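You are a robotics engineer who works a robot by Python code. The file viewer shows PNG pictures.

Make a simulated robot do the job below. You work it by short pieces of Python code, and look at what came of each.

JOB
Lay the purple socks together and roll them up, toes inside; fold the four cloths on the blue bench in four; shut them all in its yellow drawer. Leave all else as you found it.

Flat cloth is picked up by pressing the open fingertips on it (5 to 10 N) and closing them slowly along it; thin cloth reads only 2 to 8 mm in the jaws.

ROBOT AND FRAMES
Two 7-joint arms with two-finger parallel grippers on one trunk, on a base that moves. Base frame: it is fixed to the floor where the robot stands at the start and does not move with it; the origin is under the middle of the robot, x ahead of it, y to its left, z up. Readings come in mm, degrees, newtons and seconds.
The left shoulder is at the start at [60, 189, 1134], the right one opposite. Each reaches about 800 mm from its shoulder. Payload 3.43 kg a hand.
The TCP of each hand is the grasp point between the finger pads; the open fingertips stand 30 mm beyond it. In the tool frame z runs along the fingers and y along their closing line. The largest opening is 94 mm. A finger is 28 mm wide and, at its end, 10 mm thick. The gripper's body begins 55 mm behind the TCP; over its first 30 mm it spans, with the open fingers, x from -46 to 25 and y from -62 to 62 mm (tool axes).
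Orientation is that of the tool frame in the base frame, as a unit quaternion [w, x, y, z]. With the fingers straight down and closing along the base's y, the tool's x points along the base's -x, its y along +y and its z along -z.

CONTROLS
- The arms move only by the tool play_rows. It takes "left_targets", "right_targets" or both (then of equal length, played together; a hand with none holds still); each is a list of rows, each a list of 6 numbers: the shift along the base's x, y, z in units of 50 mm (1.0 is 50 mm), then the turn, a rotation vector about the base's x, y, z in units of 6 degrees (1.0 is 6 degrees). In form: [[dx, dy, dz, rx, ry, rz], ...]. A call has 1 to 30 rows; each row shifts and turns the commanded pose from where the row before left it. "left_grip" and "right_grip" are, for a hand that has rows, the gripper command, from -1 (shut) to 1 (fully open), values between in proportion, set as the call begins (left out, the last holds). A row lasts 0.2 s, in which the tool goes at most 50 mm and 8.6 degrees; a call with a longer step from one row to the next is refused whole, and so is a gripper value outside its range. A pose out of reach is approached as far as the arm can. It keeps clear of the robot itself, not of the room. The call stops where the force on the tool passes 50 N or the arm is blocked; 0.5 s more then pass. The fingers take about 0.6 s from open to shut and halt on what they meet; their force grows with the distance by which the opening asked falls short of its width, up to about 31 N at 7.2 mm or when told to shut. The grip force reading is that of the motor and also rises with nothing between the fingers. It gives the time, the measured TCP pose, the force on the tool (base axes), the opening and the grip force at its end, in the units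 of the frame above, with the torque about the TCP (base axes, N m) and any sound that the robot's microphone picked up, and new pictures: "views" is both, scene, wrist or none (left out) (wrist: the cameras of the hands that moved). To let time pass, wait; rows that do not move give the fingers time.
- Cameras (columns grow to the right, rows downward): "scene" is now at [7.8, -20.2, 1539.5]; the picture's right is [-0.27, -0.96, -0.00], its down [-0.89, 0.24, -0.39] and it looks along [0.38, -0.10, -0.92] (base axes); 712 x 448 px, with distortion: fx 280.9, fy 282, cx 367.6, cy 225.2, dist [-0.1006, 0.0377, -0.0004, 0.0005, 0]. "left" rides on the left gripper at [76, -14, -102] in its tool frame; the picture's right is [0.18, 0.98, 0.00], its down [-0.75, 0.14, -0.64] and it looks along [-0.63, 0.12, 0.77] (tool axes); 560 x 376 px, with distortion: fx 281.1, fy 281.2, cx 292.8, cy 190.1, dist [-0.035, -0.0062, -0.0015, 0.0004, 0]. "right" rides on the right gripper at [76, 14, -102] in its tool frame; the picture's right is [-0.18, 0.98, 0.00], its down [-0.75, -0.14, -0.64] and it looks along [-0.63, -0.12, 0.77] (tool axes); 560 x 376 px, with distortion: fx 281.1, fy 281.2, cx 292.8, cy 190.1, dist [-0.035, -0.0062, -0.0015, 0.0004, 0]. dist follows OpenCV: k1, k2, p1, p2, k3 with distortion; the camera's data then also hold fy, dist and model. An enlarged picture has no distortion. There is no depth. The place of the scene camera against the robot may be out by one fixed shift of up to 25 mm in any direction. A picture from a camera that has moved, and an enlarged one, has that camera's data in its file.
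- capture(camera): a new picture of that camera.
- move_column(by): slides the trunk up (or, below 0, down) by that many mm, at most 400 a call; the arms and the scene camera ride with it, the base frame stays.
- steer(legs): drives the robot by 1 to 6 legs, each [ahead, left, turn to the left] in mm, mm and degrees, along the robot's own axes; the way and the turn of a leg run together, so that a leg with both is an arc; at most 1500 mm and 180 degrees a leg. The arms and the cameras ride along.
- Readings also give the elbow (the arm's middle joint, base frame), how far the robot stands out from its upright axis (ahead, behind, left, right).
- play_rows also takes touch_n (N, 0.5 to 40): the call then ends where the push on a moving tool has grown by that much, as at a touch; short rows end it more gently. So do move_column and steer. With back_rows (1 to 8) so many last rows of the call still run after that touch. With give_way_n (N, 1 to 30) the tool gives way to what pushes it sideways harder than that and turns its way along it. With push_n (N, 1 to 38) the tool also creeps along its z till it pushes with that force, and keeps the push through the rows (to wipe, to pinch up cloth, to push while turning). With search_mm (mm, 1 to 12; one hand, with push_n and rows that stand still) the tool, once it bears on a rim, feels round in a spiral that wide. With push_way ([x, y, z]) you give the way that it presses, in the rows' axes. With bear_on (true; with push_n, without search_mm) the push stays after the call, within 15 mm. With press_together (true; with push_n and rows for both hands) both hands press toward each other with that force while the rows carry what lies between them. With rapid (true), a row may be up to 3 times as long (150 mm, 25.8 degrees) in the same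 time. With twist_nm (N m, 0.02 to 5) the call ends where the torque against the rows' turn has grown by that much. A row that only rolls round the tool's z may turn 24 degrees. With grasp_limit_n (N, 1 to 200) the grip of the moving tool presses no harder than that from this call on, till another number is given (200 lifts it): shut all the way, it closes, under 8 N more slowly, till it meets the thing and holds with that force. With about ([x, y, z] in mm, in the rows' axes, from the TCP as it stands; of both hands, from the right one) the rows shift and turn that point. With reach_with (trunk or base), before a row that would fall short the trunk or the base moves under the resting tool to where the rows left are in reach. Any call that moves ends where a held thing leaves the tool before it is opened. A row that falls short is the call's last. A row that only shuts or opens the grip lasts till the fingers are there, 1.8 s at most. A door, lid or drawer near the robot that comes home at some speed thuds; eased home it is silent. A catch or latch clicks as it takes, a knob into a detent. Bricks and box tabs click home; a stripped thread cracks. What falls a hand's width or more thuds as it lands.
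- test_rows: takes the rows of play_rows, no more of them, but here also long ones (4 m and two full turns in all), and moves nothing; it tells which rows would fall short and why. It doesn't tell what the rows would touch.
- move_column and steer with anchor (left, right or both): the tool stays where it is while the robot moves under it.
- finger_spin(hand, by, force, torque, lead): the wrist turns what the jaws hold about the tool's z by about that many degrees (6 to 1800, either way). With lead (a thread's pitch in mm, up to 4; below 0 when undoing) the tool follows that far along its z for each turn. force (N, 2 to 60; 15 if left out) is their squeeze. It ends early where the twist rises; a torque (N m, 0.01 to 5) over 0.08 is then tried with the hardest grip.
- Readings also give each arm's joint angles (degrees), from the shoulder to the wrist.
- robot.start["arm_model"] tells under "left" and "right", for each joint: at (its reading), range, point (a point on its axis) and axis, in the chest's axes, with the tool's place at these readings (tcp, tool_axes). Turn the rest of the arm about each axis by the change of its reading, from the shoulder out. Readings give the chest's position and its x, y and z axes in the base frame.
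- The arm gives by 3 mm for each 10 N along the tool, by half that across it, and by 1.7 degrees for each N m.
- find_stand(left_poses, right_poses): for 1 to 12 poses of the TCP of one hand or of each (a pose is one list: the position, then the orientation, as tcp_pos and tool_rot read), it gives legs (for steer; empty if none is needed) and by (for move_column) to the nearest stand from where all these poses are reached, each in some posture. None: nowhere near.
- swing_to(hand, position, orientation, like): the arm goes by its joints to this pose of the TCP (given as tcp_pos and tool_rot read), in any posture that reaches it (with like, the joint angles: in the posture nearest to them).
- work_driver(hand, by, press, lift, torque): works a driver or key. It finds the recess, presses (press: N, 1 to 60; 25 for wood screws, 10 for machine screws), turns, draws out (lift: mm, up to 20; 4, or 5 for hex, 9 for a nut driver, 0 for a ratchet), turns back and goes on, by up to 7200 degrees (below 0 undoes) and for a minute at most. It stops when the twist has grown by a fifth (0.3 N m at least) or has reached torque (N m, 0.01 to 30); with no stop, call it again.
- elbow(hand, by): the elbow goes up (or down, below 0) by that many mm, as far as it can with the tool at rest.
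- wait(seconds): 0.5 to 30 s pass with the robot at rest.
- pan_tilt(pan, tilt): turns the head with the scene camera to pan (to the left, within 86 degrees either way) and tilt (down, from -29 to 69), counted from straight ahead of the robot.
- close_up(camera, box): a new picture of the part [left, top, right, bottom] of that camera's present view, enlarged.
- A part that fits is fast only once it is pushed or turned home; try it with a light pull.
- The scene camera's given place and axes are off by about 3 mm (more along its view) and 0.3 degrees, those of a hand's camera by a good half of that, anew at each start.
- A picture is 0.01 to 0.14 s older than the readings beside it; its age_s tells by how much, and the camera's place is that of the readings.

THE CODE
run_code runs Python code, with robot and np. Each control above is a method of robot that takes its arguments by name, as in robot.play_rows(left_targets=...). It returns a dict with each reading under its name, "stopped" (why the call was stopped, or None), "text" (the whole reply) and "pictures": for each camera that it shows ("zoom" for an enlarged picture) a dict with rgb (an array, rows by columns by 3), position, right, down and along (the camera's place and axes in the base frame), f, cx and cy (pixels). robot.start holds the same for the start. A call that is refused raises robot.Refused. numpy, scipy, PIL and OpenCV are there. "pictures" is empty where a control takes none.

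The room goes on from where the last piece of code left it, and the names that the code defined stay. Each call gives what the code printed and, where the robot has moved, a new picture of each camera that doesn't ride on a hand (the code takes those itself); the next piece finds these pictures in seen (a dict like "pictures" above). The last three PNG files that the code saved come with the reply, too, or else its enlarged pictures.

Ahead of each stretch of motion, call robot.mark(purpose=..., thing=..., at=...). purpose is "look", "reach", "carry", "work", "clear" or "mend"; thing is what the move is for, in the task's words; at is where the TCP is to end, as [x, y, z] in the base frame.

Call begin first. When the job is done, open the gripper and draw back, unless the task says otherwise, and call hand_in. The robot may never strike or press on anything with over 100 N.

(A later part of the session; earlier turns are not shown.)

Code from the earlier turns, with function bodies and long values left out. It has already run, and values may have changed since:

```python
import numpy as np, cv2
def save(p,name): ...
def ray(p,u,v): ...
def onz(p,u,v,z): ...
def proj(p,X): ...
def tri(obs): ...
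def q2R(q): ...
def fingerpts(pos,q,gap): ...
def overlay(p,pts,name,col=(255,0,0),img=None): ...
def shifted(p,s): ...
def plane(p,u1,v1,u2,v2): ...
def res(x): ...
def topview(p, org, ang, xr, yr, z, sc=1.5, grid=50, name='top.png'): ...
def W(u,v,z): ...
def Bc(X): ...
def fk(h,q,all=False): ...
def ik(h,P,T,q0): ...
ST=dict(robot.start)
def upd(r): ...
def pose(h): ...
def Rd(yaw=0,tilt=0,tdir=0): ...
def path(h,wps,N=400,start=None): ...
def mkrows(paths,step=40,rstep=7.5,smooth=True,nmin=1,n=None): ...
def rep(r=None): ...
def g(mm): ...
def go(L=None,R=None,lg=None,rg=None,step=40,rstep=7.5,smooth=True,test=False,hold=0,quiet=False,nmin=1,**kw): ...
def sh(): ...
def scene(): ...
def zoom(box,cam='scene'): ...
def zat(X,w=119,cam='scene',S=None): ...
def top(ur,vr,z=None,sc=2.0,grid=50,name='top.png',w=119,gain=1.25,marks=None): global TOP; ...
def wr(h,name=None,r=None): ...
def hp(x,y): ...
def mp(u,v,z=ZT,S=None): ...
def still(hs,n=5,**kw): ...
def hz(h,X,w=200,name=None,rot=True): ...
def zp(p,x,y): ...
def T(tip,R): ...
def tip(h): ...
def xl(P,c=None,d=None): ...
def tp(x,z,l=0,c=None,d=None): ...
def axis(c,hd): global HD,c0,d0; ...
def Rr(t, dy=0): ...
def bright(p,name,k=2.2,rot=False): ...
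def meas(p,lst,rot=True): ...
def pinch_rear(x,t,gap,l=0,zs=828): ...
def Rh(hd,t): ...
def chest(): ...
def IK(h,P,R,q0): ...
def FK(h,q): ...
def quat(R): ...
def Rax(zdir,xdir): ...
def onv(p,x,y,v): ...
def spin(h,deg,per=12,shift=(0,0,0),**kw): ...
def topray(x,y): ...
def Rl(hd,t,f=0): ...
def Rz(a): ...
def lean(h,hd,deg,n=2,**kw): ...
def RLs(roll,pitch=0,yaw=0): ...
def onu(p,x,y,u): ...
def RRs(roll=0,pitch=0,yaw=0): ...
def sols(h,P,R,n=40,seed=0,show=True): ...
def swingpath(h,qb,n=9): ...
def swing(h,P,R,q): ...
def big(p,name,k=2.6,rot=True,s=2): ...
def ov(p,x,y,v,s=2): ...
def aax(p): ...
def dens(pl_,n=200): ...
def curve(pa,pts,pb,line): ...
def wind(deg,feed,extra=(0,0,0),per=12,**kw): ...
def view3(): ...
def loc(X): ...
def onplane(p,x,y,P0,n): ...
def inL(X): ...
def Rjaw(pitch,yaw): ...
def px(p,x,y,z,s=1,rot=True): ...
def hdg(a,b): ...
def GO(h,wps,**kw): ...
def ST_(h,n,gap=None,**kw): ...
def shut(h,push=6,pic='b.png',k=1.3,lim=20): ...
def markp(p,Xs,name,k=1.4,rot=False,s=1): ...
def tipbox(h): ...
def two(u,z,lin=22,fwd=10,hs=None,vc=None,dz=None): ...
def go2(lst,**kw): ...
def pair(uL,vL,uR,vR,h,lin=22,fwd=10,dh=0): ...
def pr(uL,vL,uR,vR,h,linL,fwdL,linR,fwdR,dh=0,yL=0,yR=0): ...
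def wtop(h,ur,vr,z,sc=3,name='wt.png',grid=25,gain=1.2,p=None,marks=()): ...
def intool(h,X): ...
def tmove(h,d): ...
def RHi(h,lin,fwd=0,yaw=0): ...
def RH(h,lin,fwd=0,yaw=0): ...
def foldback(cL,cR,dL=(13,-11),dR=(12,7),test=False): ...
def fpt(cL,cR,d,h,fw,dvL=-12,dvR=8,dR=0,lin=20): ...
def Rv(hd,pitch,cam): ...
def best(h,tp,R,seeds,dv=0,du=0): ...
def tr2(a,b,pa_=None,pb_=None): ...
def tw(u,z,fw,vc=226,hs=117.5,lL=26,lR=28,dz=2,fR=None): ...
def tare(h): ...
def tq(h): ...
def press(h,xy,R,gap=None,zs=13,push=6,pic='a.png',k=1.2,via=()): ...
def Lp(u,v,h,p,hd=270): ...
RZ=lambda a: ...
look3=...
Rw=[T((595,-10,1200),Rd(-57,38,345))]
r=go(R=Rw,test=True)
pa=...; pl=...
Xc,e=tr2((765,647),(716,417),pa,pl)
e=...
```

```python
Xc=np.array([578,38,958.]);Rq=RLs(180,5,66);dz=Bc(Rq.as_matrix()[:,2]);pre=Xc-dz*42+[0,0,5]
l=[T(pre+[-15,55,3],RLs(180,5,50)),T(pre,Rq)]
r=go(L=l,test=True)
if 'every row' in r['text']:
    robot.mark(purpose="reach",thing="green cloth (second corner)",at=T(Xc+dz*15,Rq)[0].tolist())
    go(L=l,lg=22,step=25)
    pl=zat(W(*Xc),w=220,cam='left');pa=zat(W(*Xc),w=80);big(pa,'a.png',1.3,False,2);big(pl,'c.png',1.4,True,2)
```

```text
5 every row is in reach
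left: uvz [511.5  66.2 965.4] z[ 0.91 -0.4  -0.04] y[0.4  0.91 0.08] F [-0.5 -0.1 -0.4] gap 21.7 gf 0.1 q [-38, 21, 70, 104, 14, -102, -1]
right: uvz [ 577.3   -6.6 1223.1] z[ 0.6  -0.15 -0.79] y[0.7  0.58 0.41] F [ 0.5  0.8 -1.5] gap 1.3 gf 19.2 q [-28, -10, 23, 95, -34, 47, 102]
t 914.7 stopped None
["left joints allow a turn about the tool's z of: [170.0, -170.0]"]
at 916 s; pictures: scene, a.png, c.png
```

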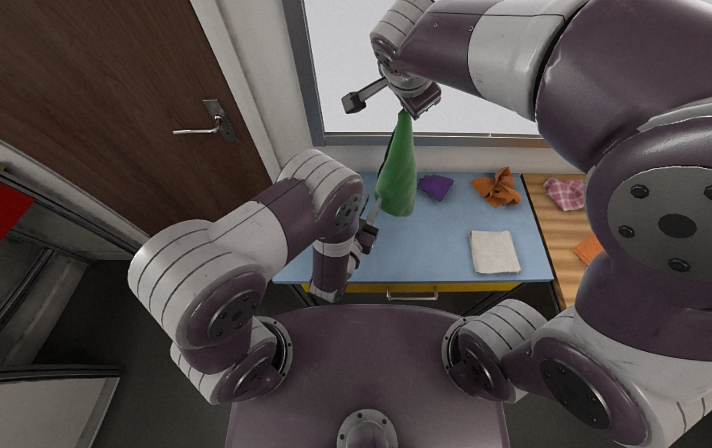

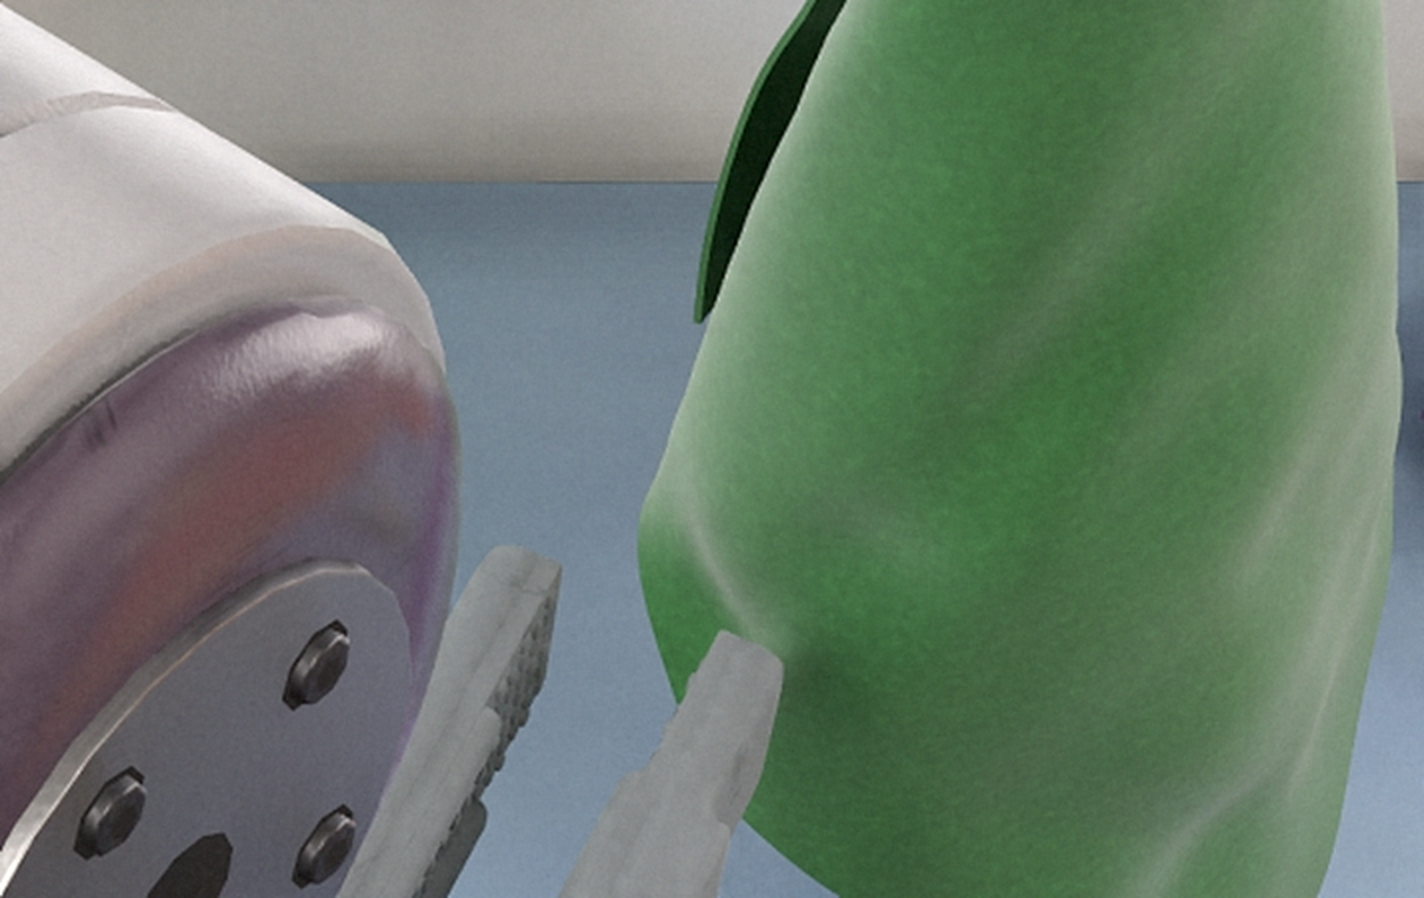

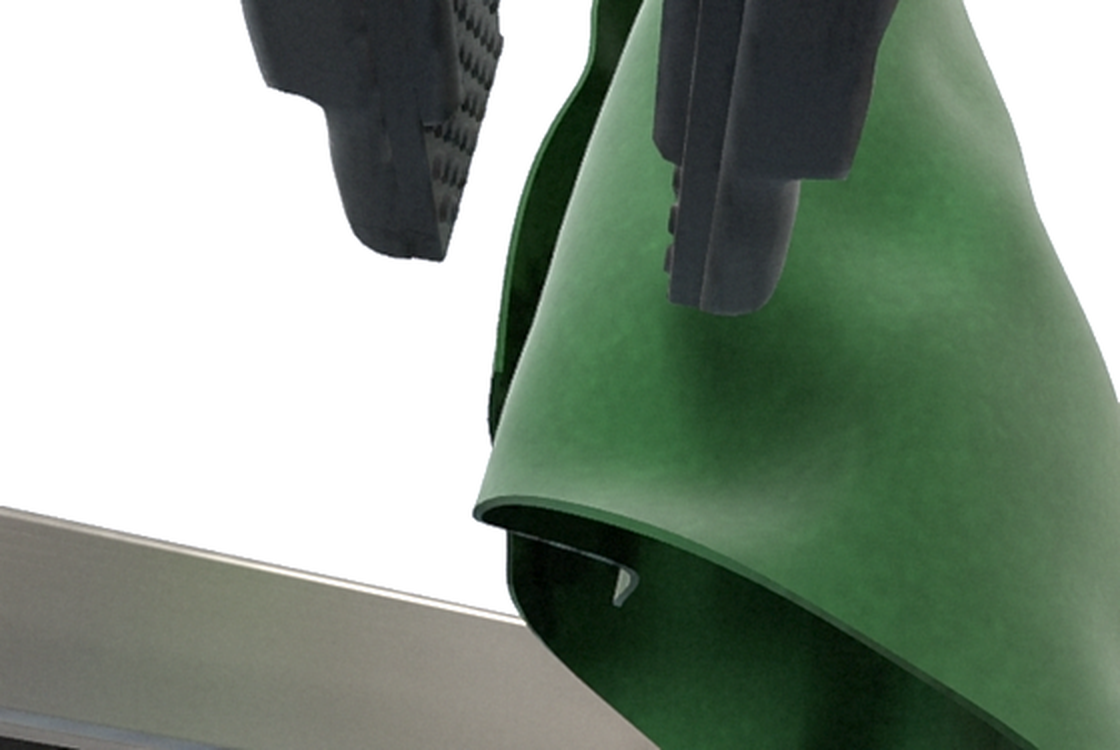

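```python
pl2=zat(W(*Xc),w=220,cam='left');pa2=zat(W(*Xc),w=80);big(pa2,'a.png',1.3,False,1);big(pl2,'c.png',1.4,True,1)
Xc2,e=tr2((697,320),(499,372),pa,pl);print(Xc2,e,intool('left',W(*Xc2)))
for X_,e in curve(pa,[(x/2,y/2) for x,y in [(640,530),(675,430),(715,300),(760,190)]],pl,[zp(pl,x/2,y/2) for x,y in [(476,512),(495,440),(535,320),(590,150),(645,0)]]): print('lobe',Bc(X_).round(1),intool('left',X_),e)
```

```text
[597.5  40.2 962.4] [0.5, 0.5] [ 0.2 10.8 59.2]
lobe [573.6  47.9 943.9] [19.5  6.8 35. ] [0.9, 0.9]
lobe [587.5  42.9 949.6] [13.3  8.2 49.4] [0.7, 0.7]
lobe [607.4  36.7 954.6] [ 7.6 10.9 70. ] [0.9, 0.9]
lobe [625.4  30.3 958.2] [ 3.4 12.7 88.8] [0.3, 0.3]
at 916 s; pictures: a.png, c.png
```

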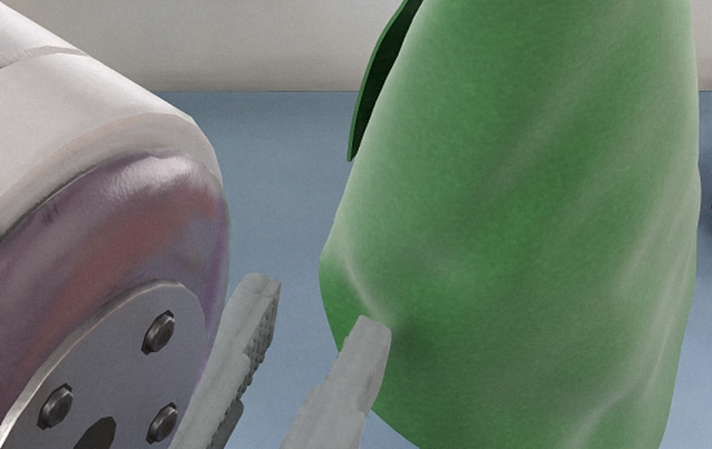

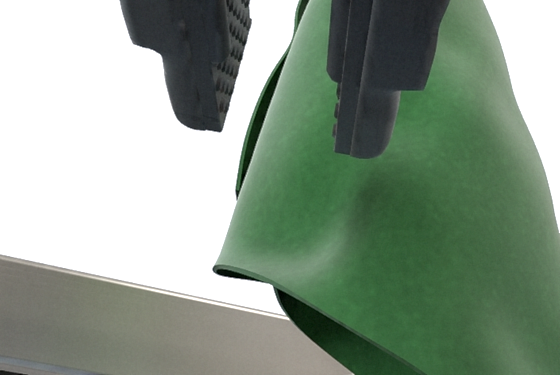

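```python
Xc=np.array([594,43,961.]);Rq=RLs(180,5,44);M_=Rq.as_matrix();dz=Bc(M_[:,2]);dy=Bc(M_[:,1]);pre=Xc-dz*40+dy*8+[0,0,4]
l=[T((540,72,965),RLs(180,5,57)),T(pre,Rq)]
go(L=l,step=15,hold=5)
pl=zat(W(*Xc),w=200,cam='left');pa=zat(W(*Xc),w=80);big(pa,'a.png',1.3,False,2);big(pl,'c.png',1.4,True,2)
```

```text
left: uvz [551.   99.3 970.1] z[ 0.69 -0.72 -0.06] y[0.72 0.69 0.06] F [-0.8  0.  -0.4] gap 21.7 gf 0.0 q [-3, 23, 64, 99, -42, -91, -8]
right: uvz [ 577.5   -6.4 1223. ] z[ 0.6  -0.15 -0.79] y[0.7  0.58 0.41] F [ 0.6  0.6 -1.6] gap 1.3 gf 19.0 q [-28, -10, 23, 95, -34, 47, 102]
t 918.1 stopped None
["left joints allow a turn about the tool's z of: [170.0, -180.0]"]
at 920 s; pictures: scene, a.png, c.png
```

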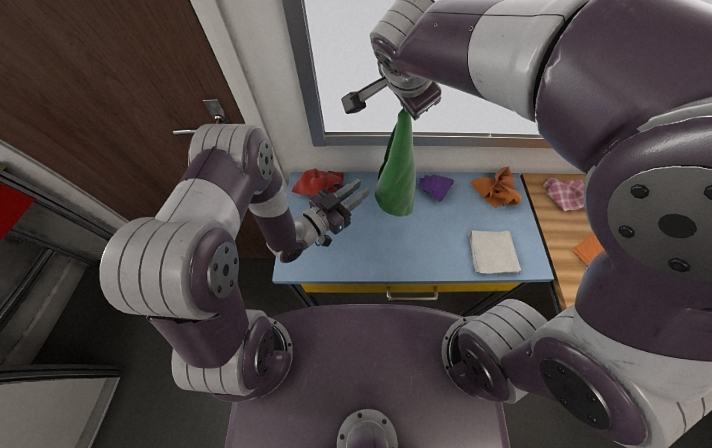

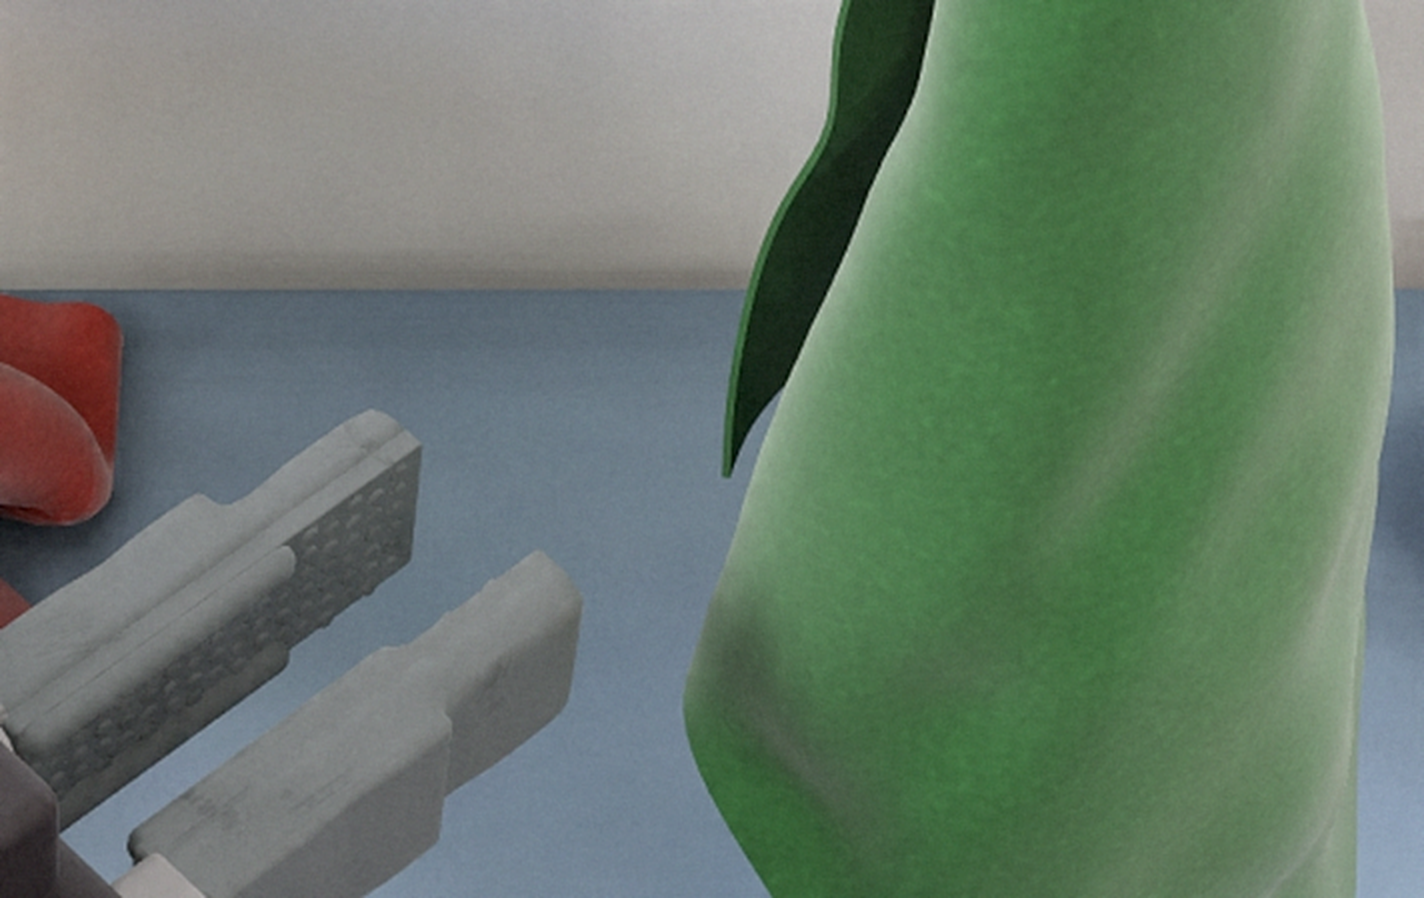

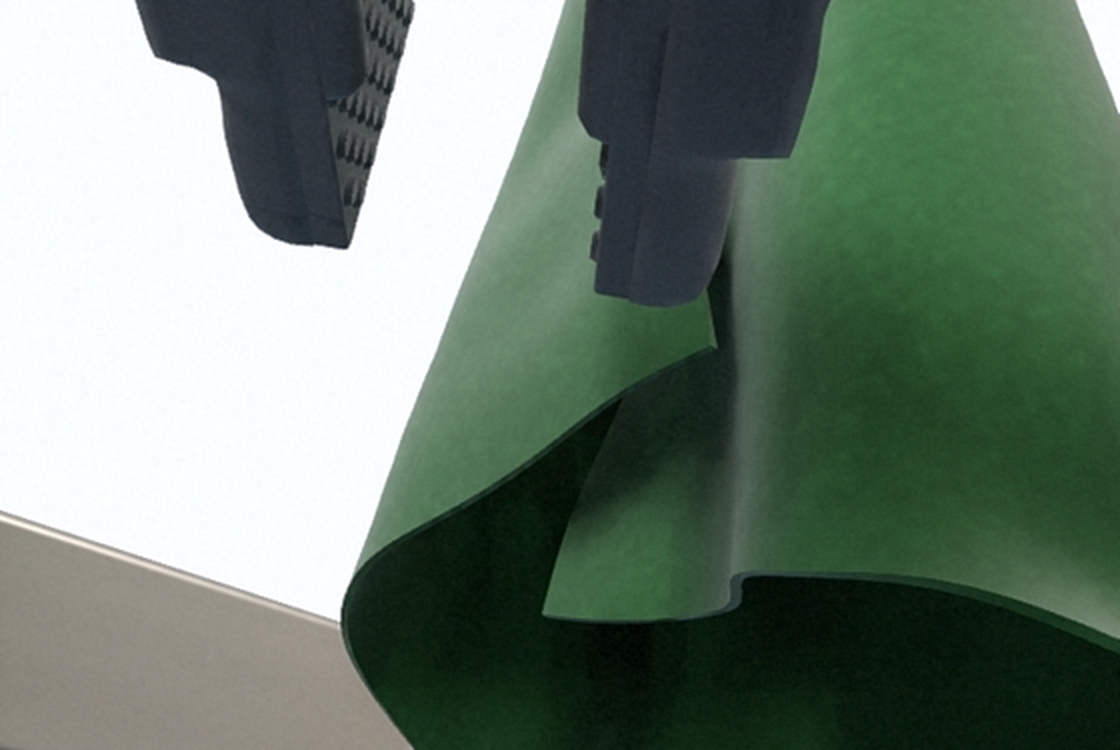

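```python
upd(robot.wait(seconds=4))
Sx=scene();Lx=robot.capture(camera='left')['pictures']['left']
pl=zat(W(*Xc),w=200,cam='left',S=Lx);pa=zat(W(*Xc),w=80,S=Sx);pl2=zat(W(*Xc),w=200,cam='left',S=Lx)
print(np.abs(pl['rgb'].astype(float)-pl2['rgb']).mean())
big(pa,'a.png',1.3,False,2);big(pl,'c.png',1.4,True,2);big(pl2,'b.png',1.4,True,1)
```

```text
14.59269365079365
at 926 s; pictures: scene, a.png, c.png, b.png
```

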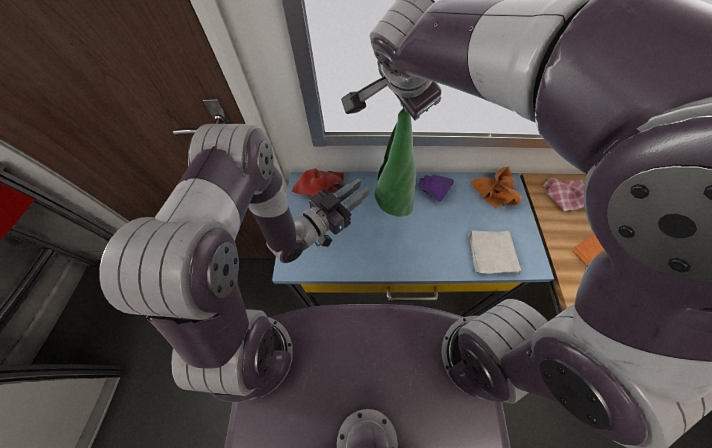

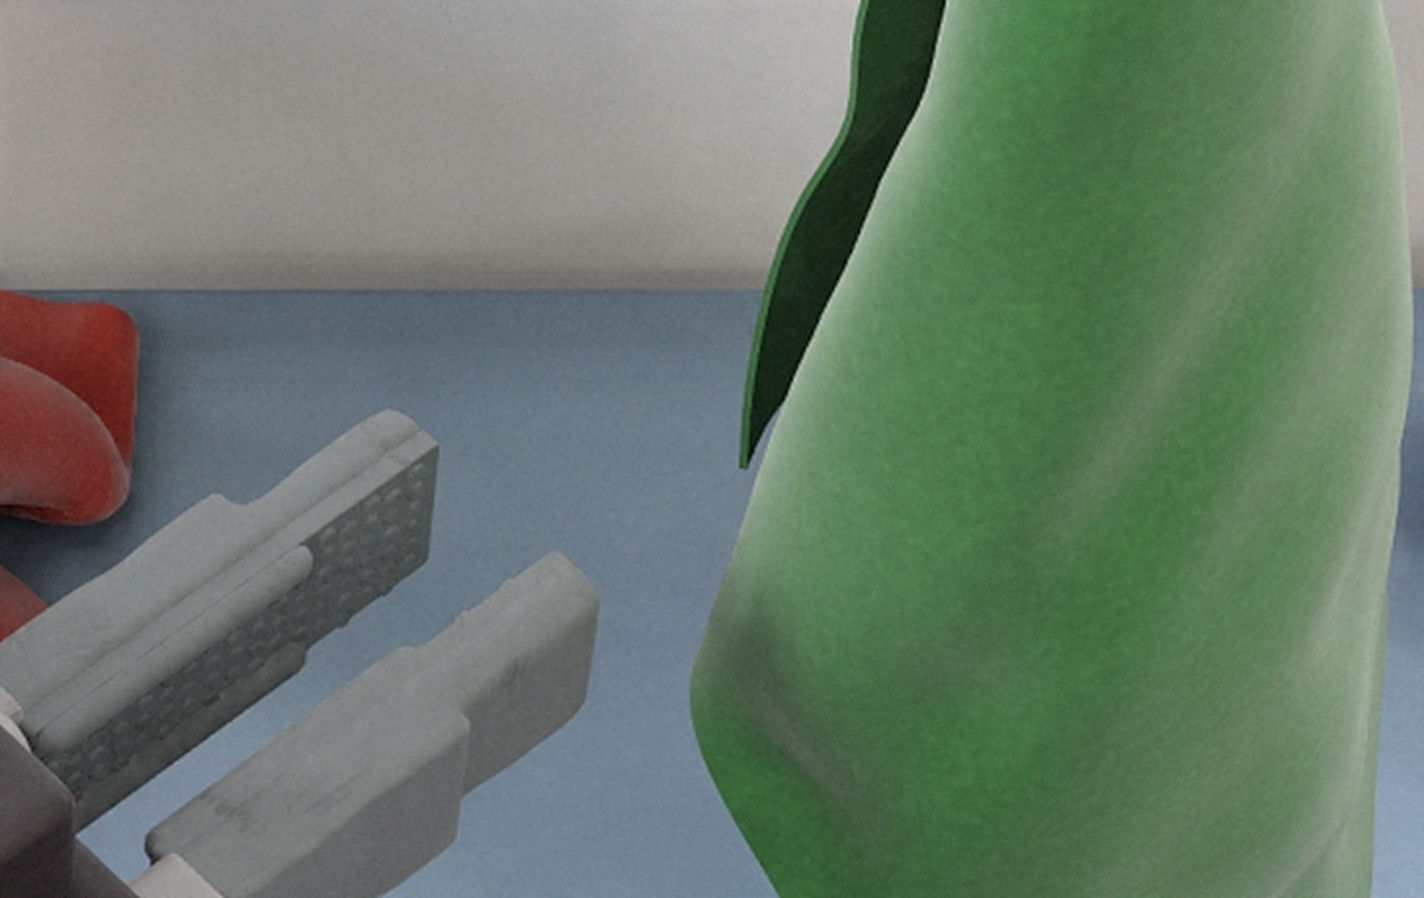

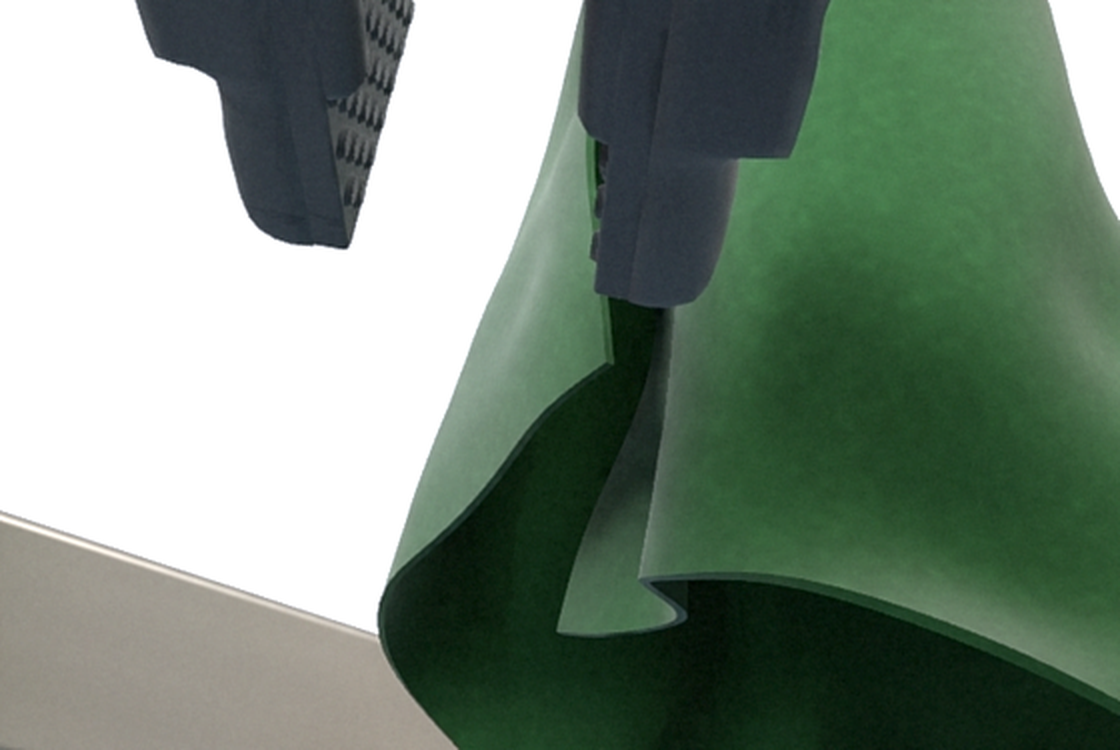

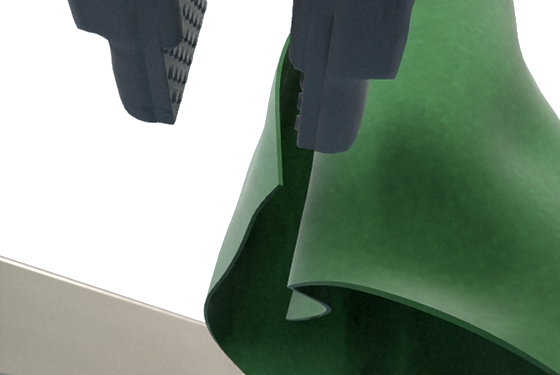

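```python
Rw=[T((585,-10,1203),Rd(-5,58,355))]
Lw=[T((565,130,972),RLs(180,5,30))]
print(best('right',(585,-10,1203),Rd(-5,58,355),[ST['right_joint angles']]))
r=go(L=Lw,R=Rw,test=True)
if 'every row' in r['text']:
    robot.mark(purpose="work",thing="green cloth (make its corner stand out)",at=Rw[-1][0].tolist())
    go(L=Lw,R=Rw,hold=6,rstep=5,lg=32)
    pl=robot.capture(camera='left')['pictures']['left'];pa=zat(W(610,40,965),w=130)
    big(pa,'a.png',1.3,False,2);big(pl,'c.png',1.3,True,2)
```

```text
[([-31, -18, 21, 119, -80, 30, 100], 0, 0.0)]
8 every row is in reach
left: uvz [550.3 155.9 974.7] z[ 0.5  -0.86 -0.08] y[0.86 0.5  0.04] F [-0.5 -0.4 -0.3] gap 31.7 gf 0.0 q [15, 26, 58, 94, -75, -85, -1]
right: uvz [ 559.    -6.8 1218.9] z[ 0.85 -0.07 -0.53] y[0.09 1.   0.  ] F [ 0.1  0.8 -2. ] gap 1.3 gf 18.9 q [-32, -19, 24, 118, -81, 31, 101]
t 929.7 stopped None
["left joints allow a turn about the tool's z of: [180.0, -180.0]", "right joints allow a turn about the tool's z of: [70.0, -280.0]"]
at 931 s; pictures: scene, a.png, c.png
```

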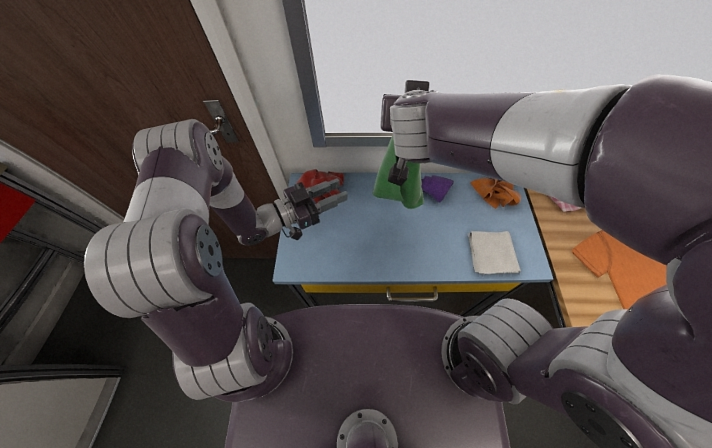

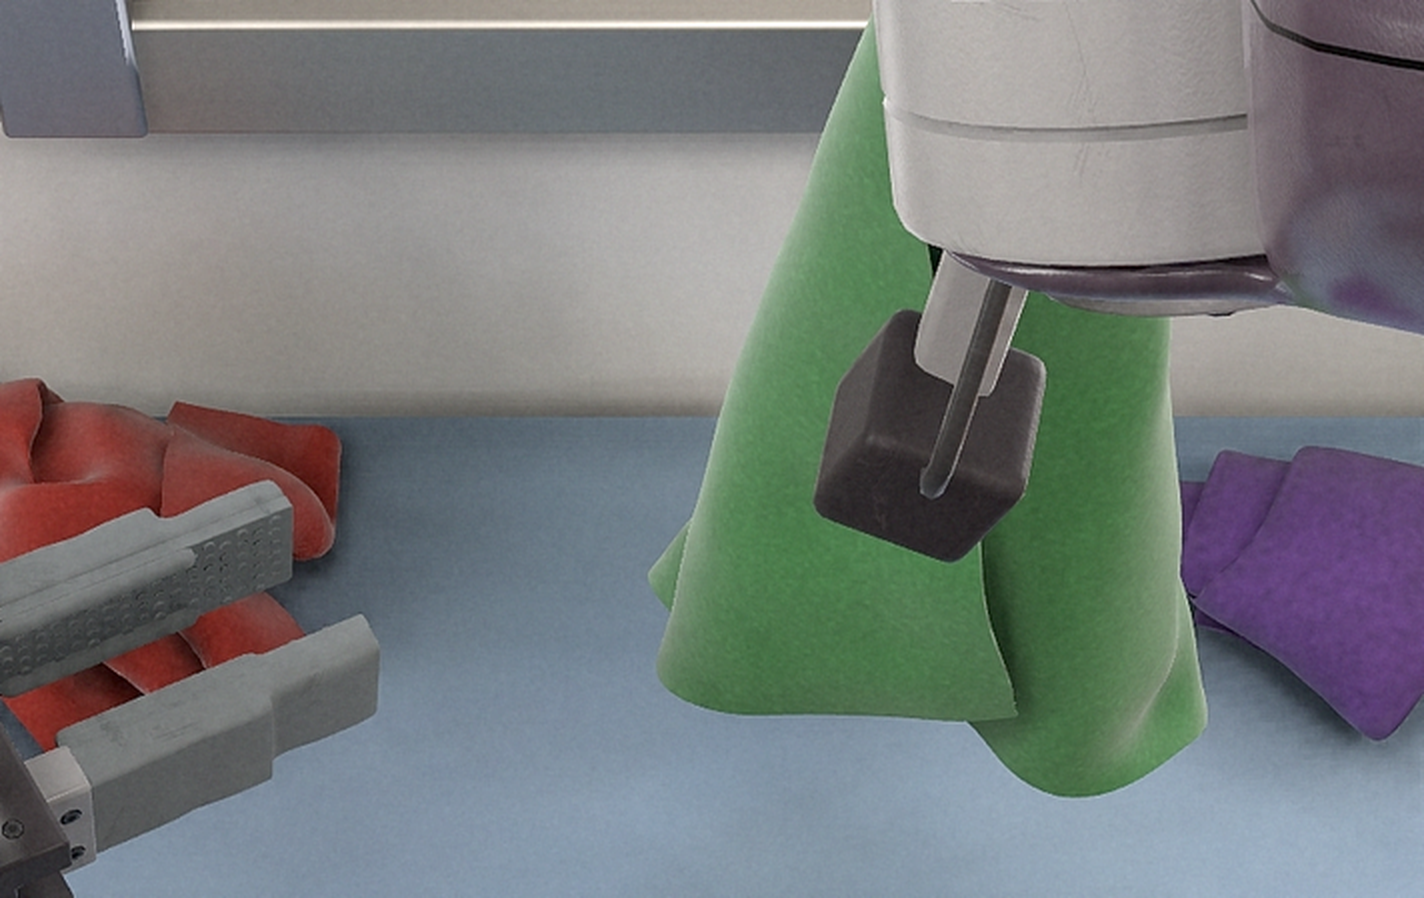

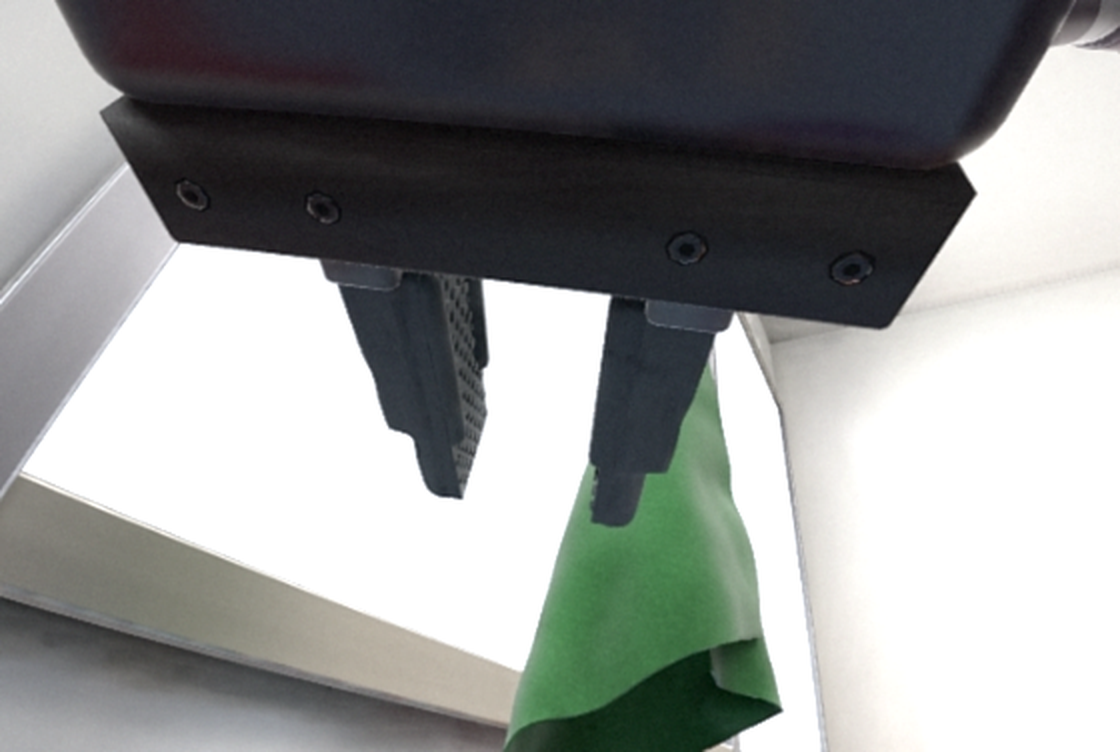

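```python
Rw=[T((610,10,1200),Rd(-18,35,5))]
r=go(R=Rw,test=True)
if 'every row' in r['text']:
    go(R=Rw,hold=6,rstep=4)
    Lx=robot.capture(camera='left')['pictures']['left'];Sx=scene()
    pl=zat(W(600,50,960),w=220,cam='left',S=Lx);pa=zat(W(600,45,960),w=90,S=Sx);pl2=zat(W(600,50,960),w=220,cam='left',S=Lx)
    print(np.abs(pl['rgb'].astype(float)-pl2['rgb']).mean())
    big(pa,'a.png',1.3,False,2);big(pl2,'c.png',1.4,True,2)
```

```text
4 every row is in reach
left: uvz [550.3 156.  974.7] z[ 0.5  -0.86 -0.08] y[0.86 0.5  0.04] F [-0.7 -0.1 -0.2] gap 31.7 gf 0.0 q [15, 26, 58, 94, -75, -85, -1]
right: uvz [ 592.6    8.3 1223.9] z[ 0.57  0.05 -0.82] y[0.23 0.95 0.22] F [ 0.3  1.2 -1.1] gap 1.3 gf 18.7 q [-21, 1, 4, 105, -15, 37, 48]
t 935.0 stopped None
["right joints allow a turn about the tool's z of: [120.0, -220.0]"]
9.851103174603175
at 937 s; pictures: scene, a.png, c.png
```

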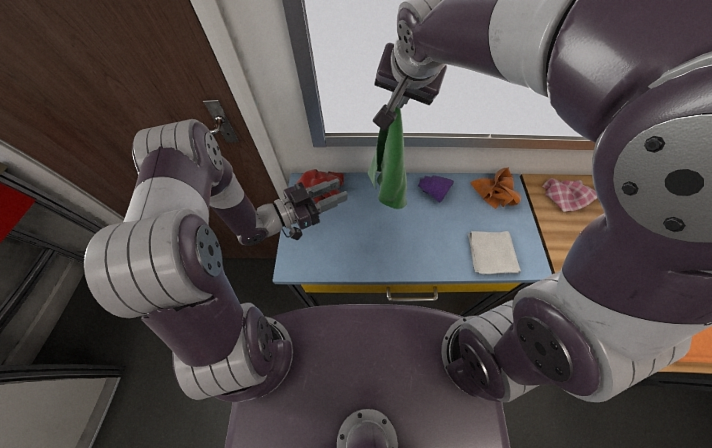

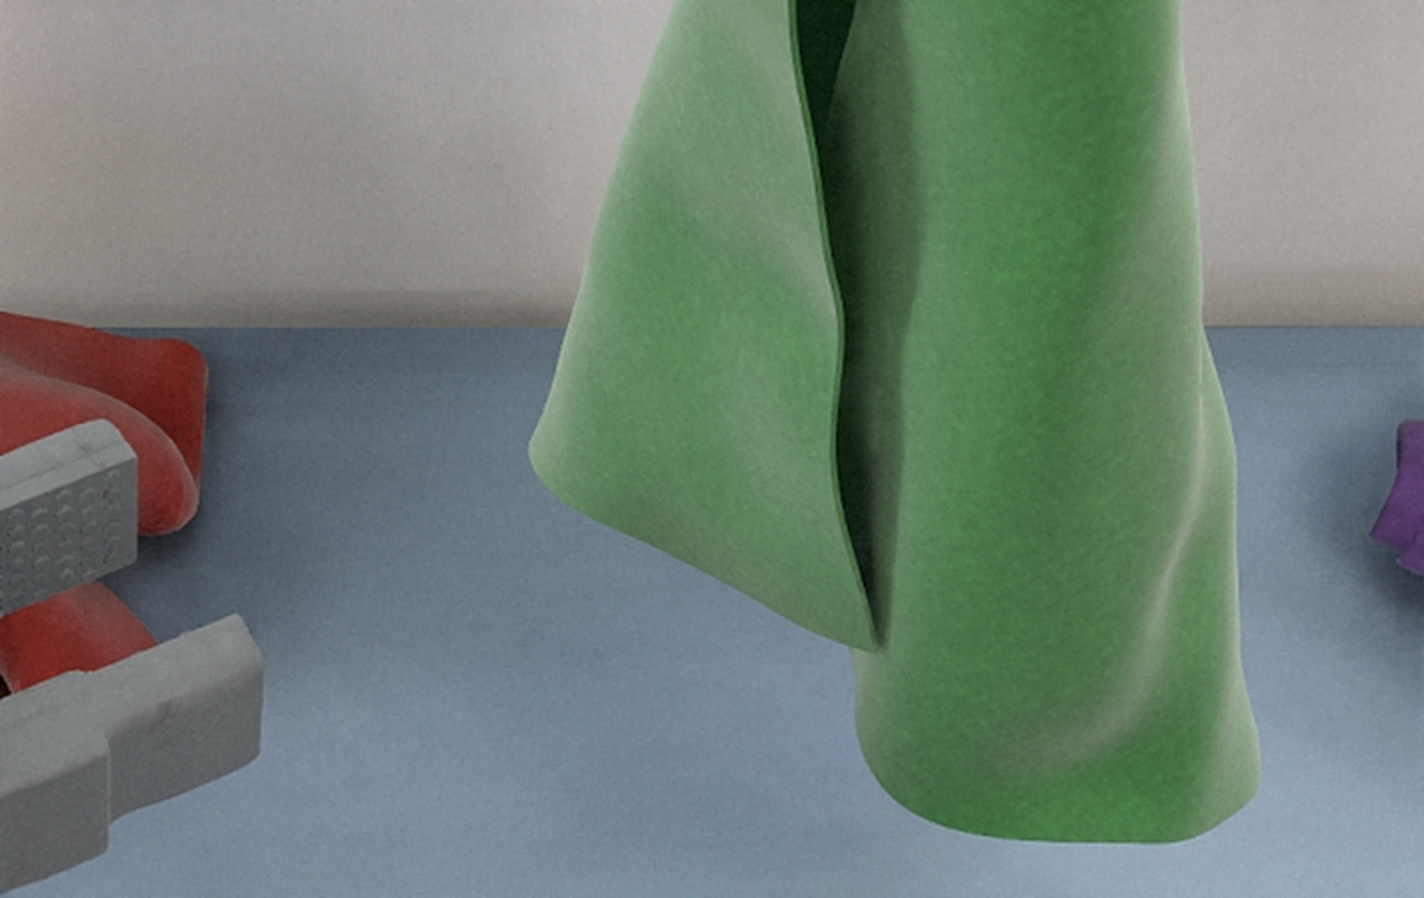

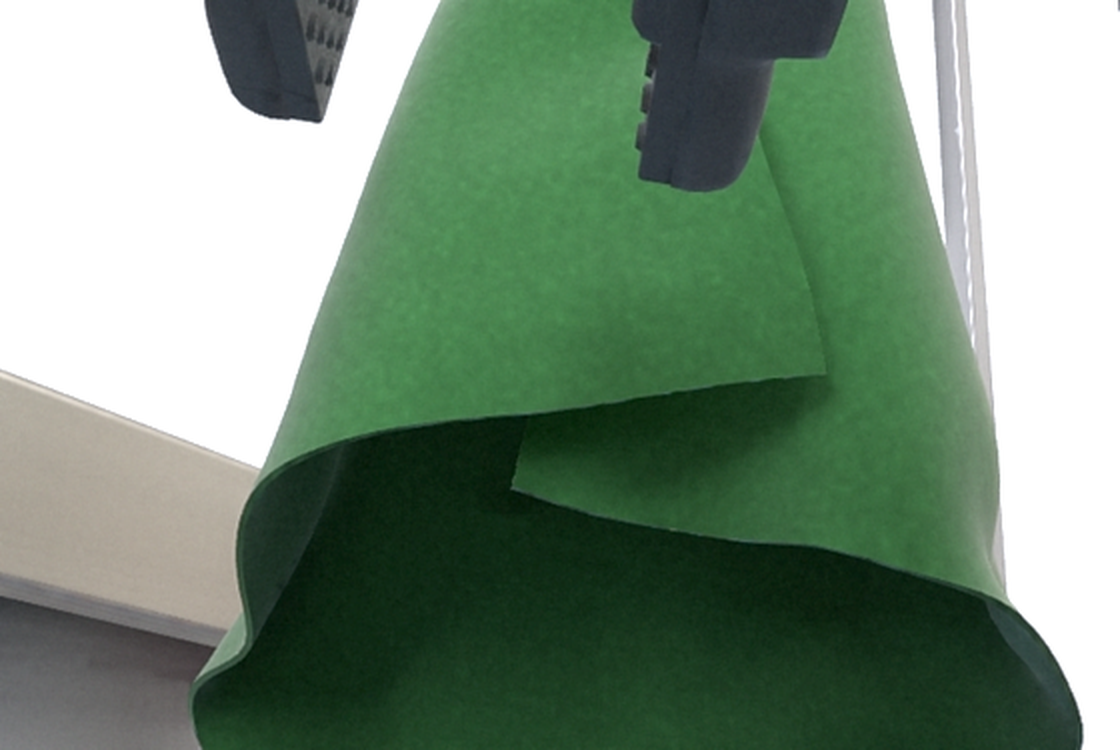

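```python
Sx=scene();pa=zat(W(600,20,930),w=150,S=Sx);big(pa,'b.png',1.3,False,1)
pl=zat(W(610,20,870),w=330,cam='left');big(pl,'c.png',1.4,True,1)
print(tip('right'))
```

```text
[ 609.79997974    9.87965632 1199.35713609]
at 941 s; pictures: b.png, c.png
```

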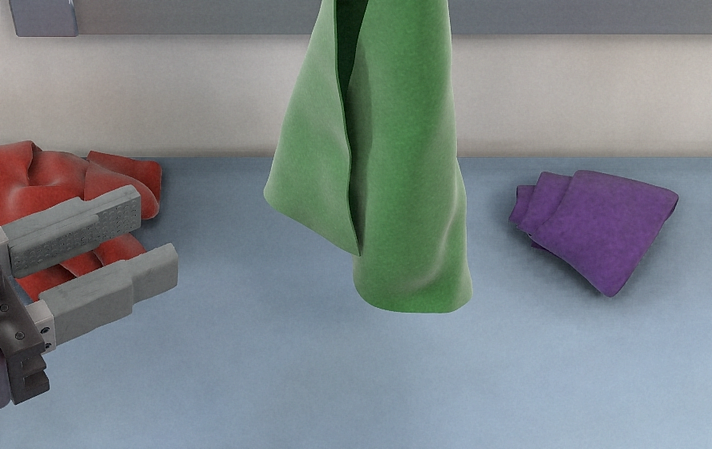

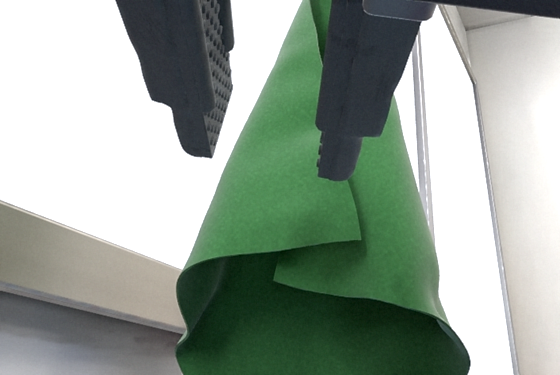

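```python
Rw=[T((605,0,1175),Rd(-50,33,355)),T((600,-5,1139),Rd(-62,31,352))]
r=go(R=Rw,test=True)
if 'every row' in r['text']:
    go(R=Rw,hold=6,rstep=5,step=14)
    Lx=robot.capture(camera='left')['pictures']['left'];Sx=scene()
    pl=zat(W(605,30,940),w=300,cam='left',S=Lx);pa=zat(W(600,25,960),w=130,S=Sx);pl2=zat(W(605,30,940),w=300,cam='left',S=Lx)
    print(np.abs(pl['rgb'].astype(float)-pl2['rgb']).mean())
    big(pa,'a.png',1.3,False,2);big(pl2,'c.png',1.4,True,2);pb=robot.capture(camera='right')['pictures']['right'];big(pb,'b.png',1.3,True,2)
```

```text
6 every row is in reach
left: uvz [550.3 156.  974.7] z[ 0.5  -0.86 -0.08] y[0.86 0.5  0.04] F [-0.7 -0.3 -0.2] gap 31.7 gf 0.1 q [15, 26, 58, 94, -75, -85, -1]
right: uvz [ 584.4   -2.7 1165.4] z[ 0.51 -0.07 -0.86] y[0.77 0.48 0.42] F [ 0.3  0.7 -1.2] gap 1.3 gf 19.2 q [-24, 2, 10, 107, -27, 36, 104]
t 944.6 stopped None
["right joints allow a turn about the tool's z of: [70.0, -270.0]"]
6.1269904761904765
at 948 s; pictures: scene, a.png, c.png, b.png
```

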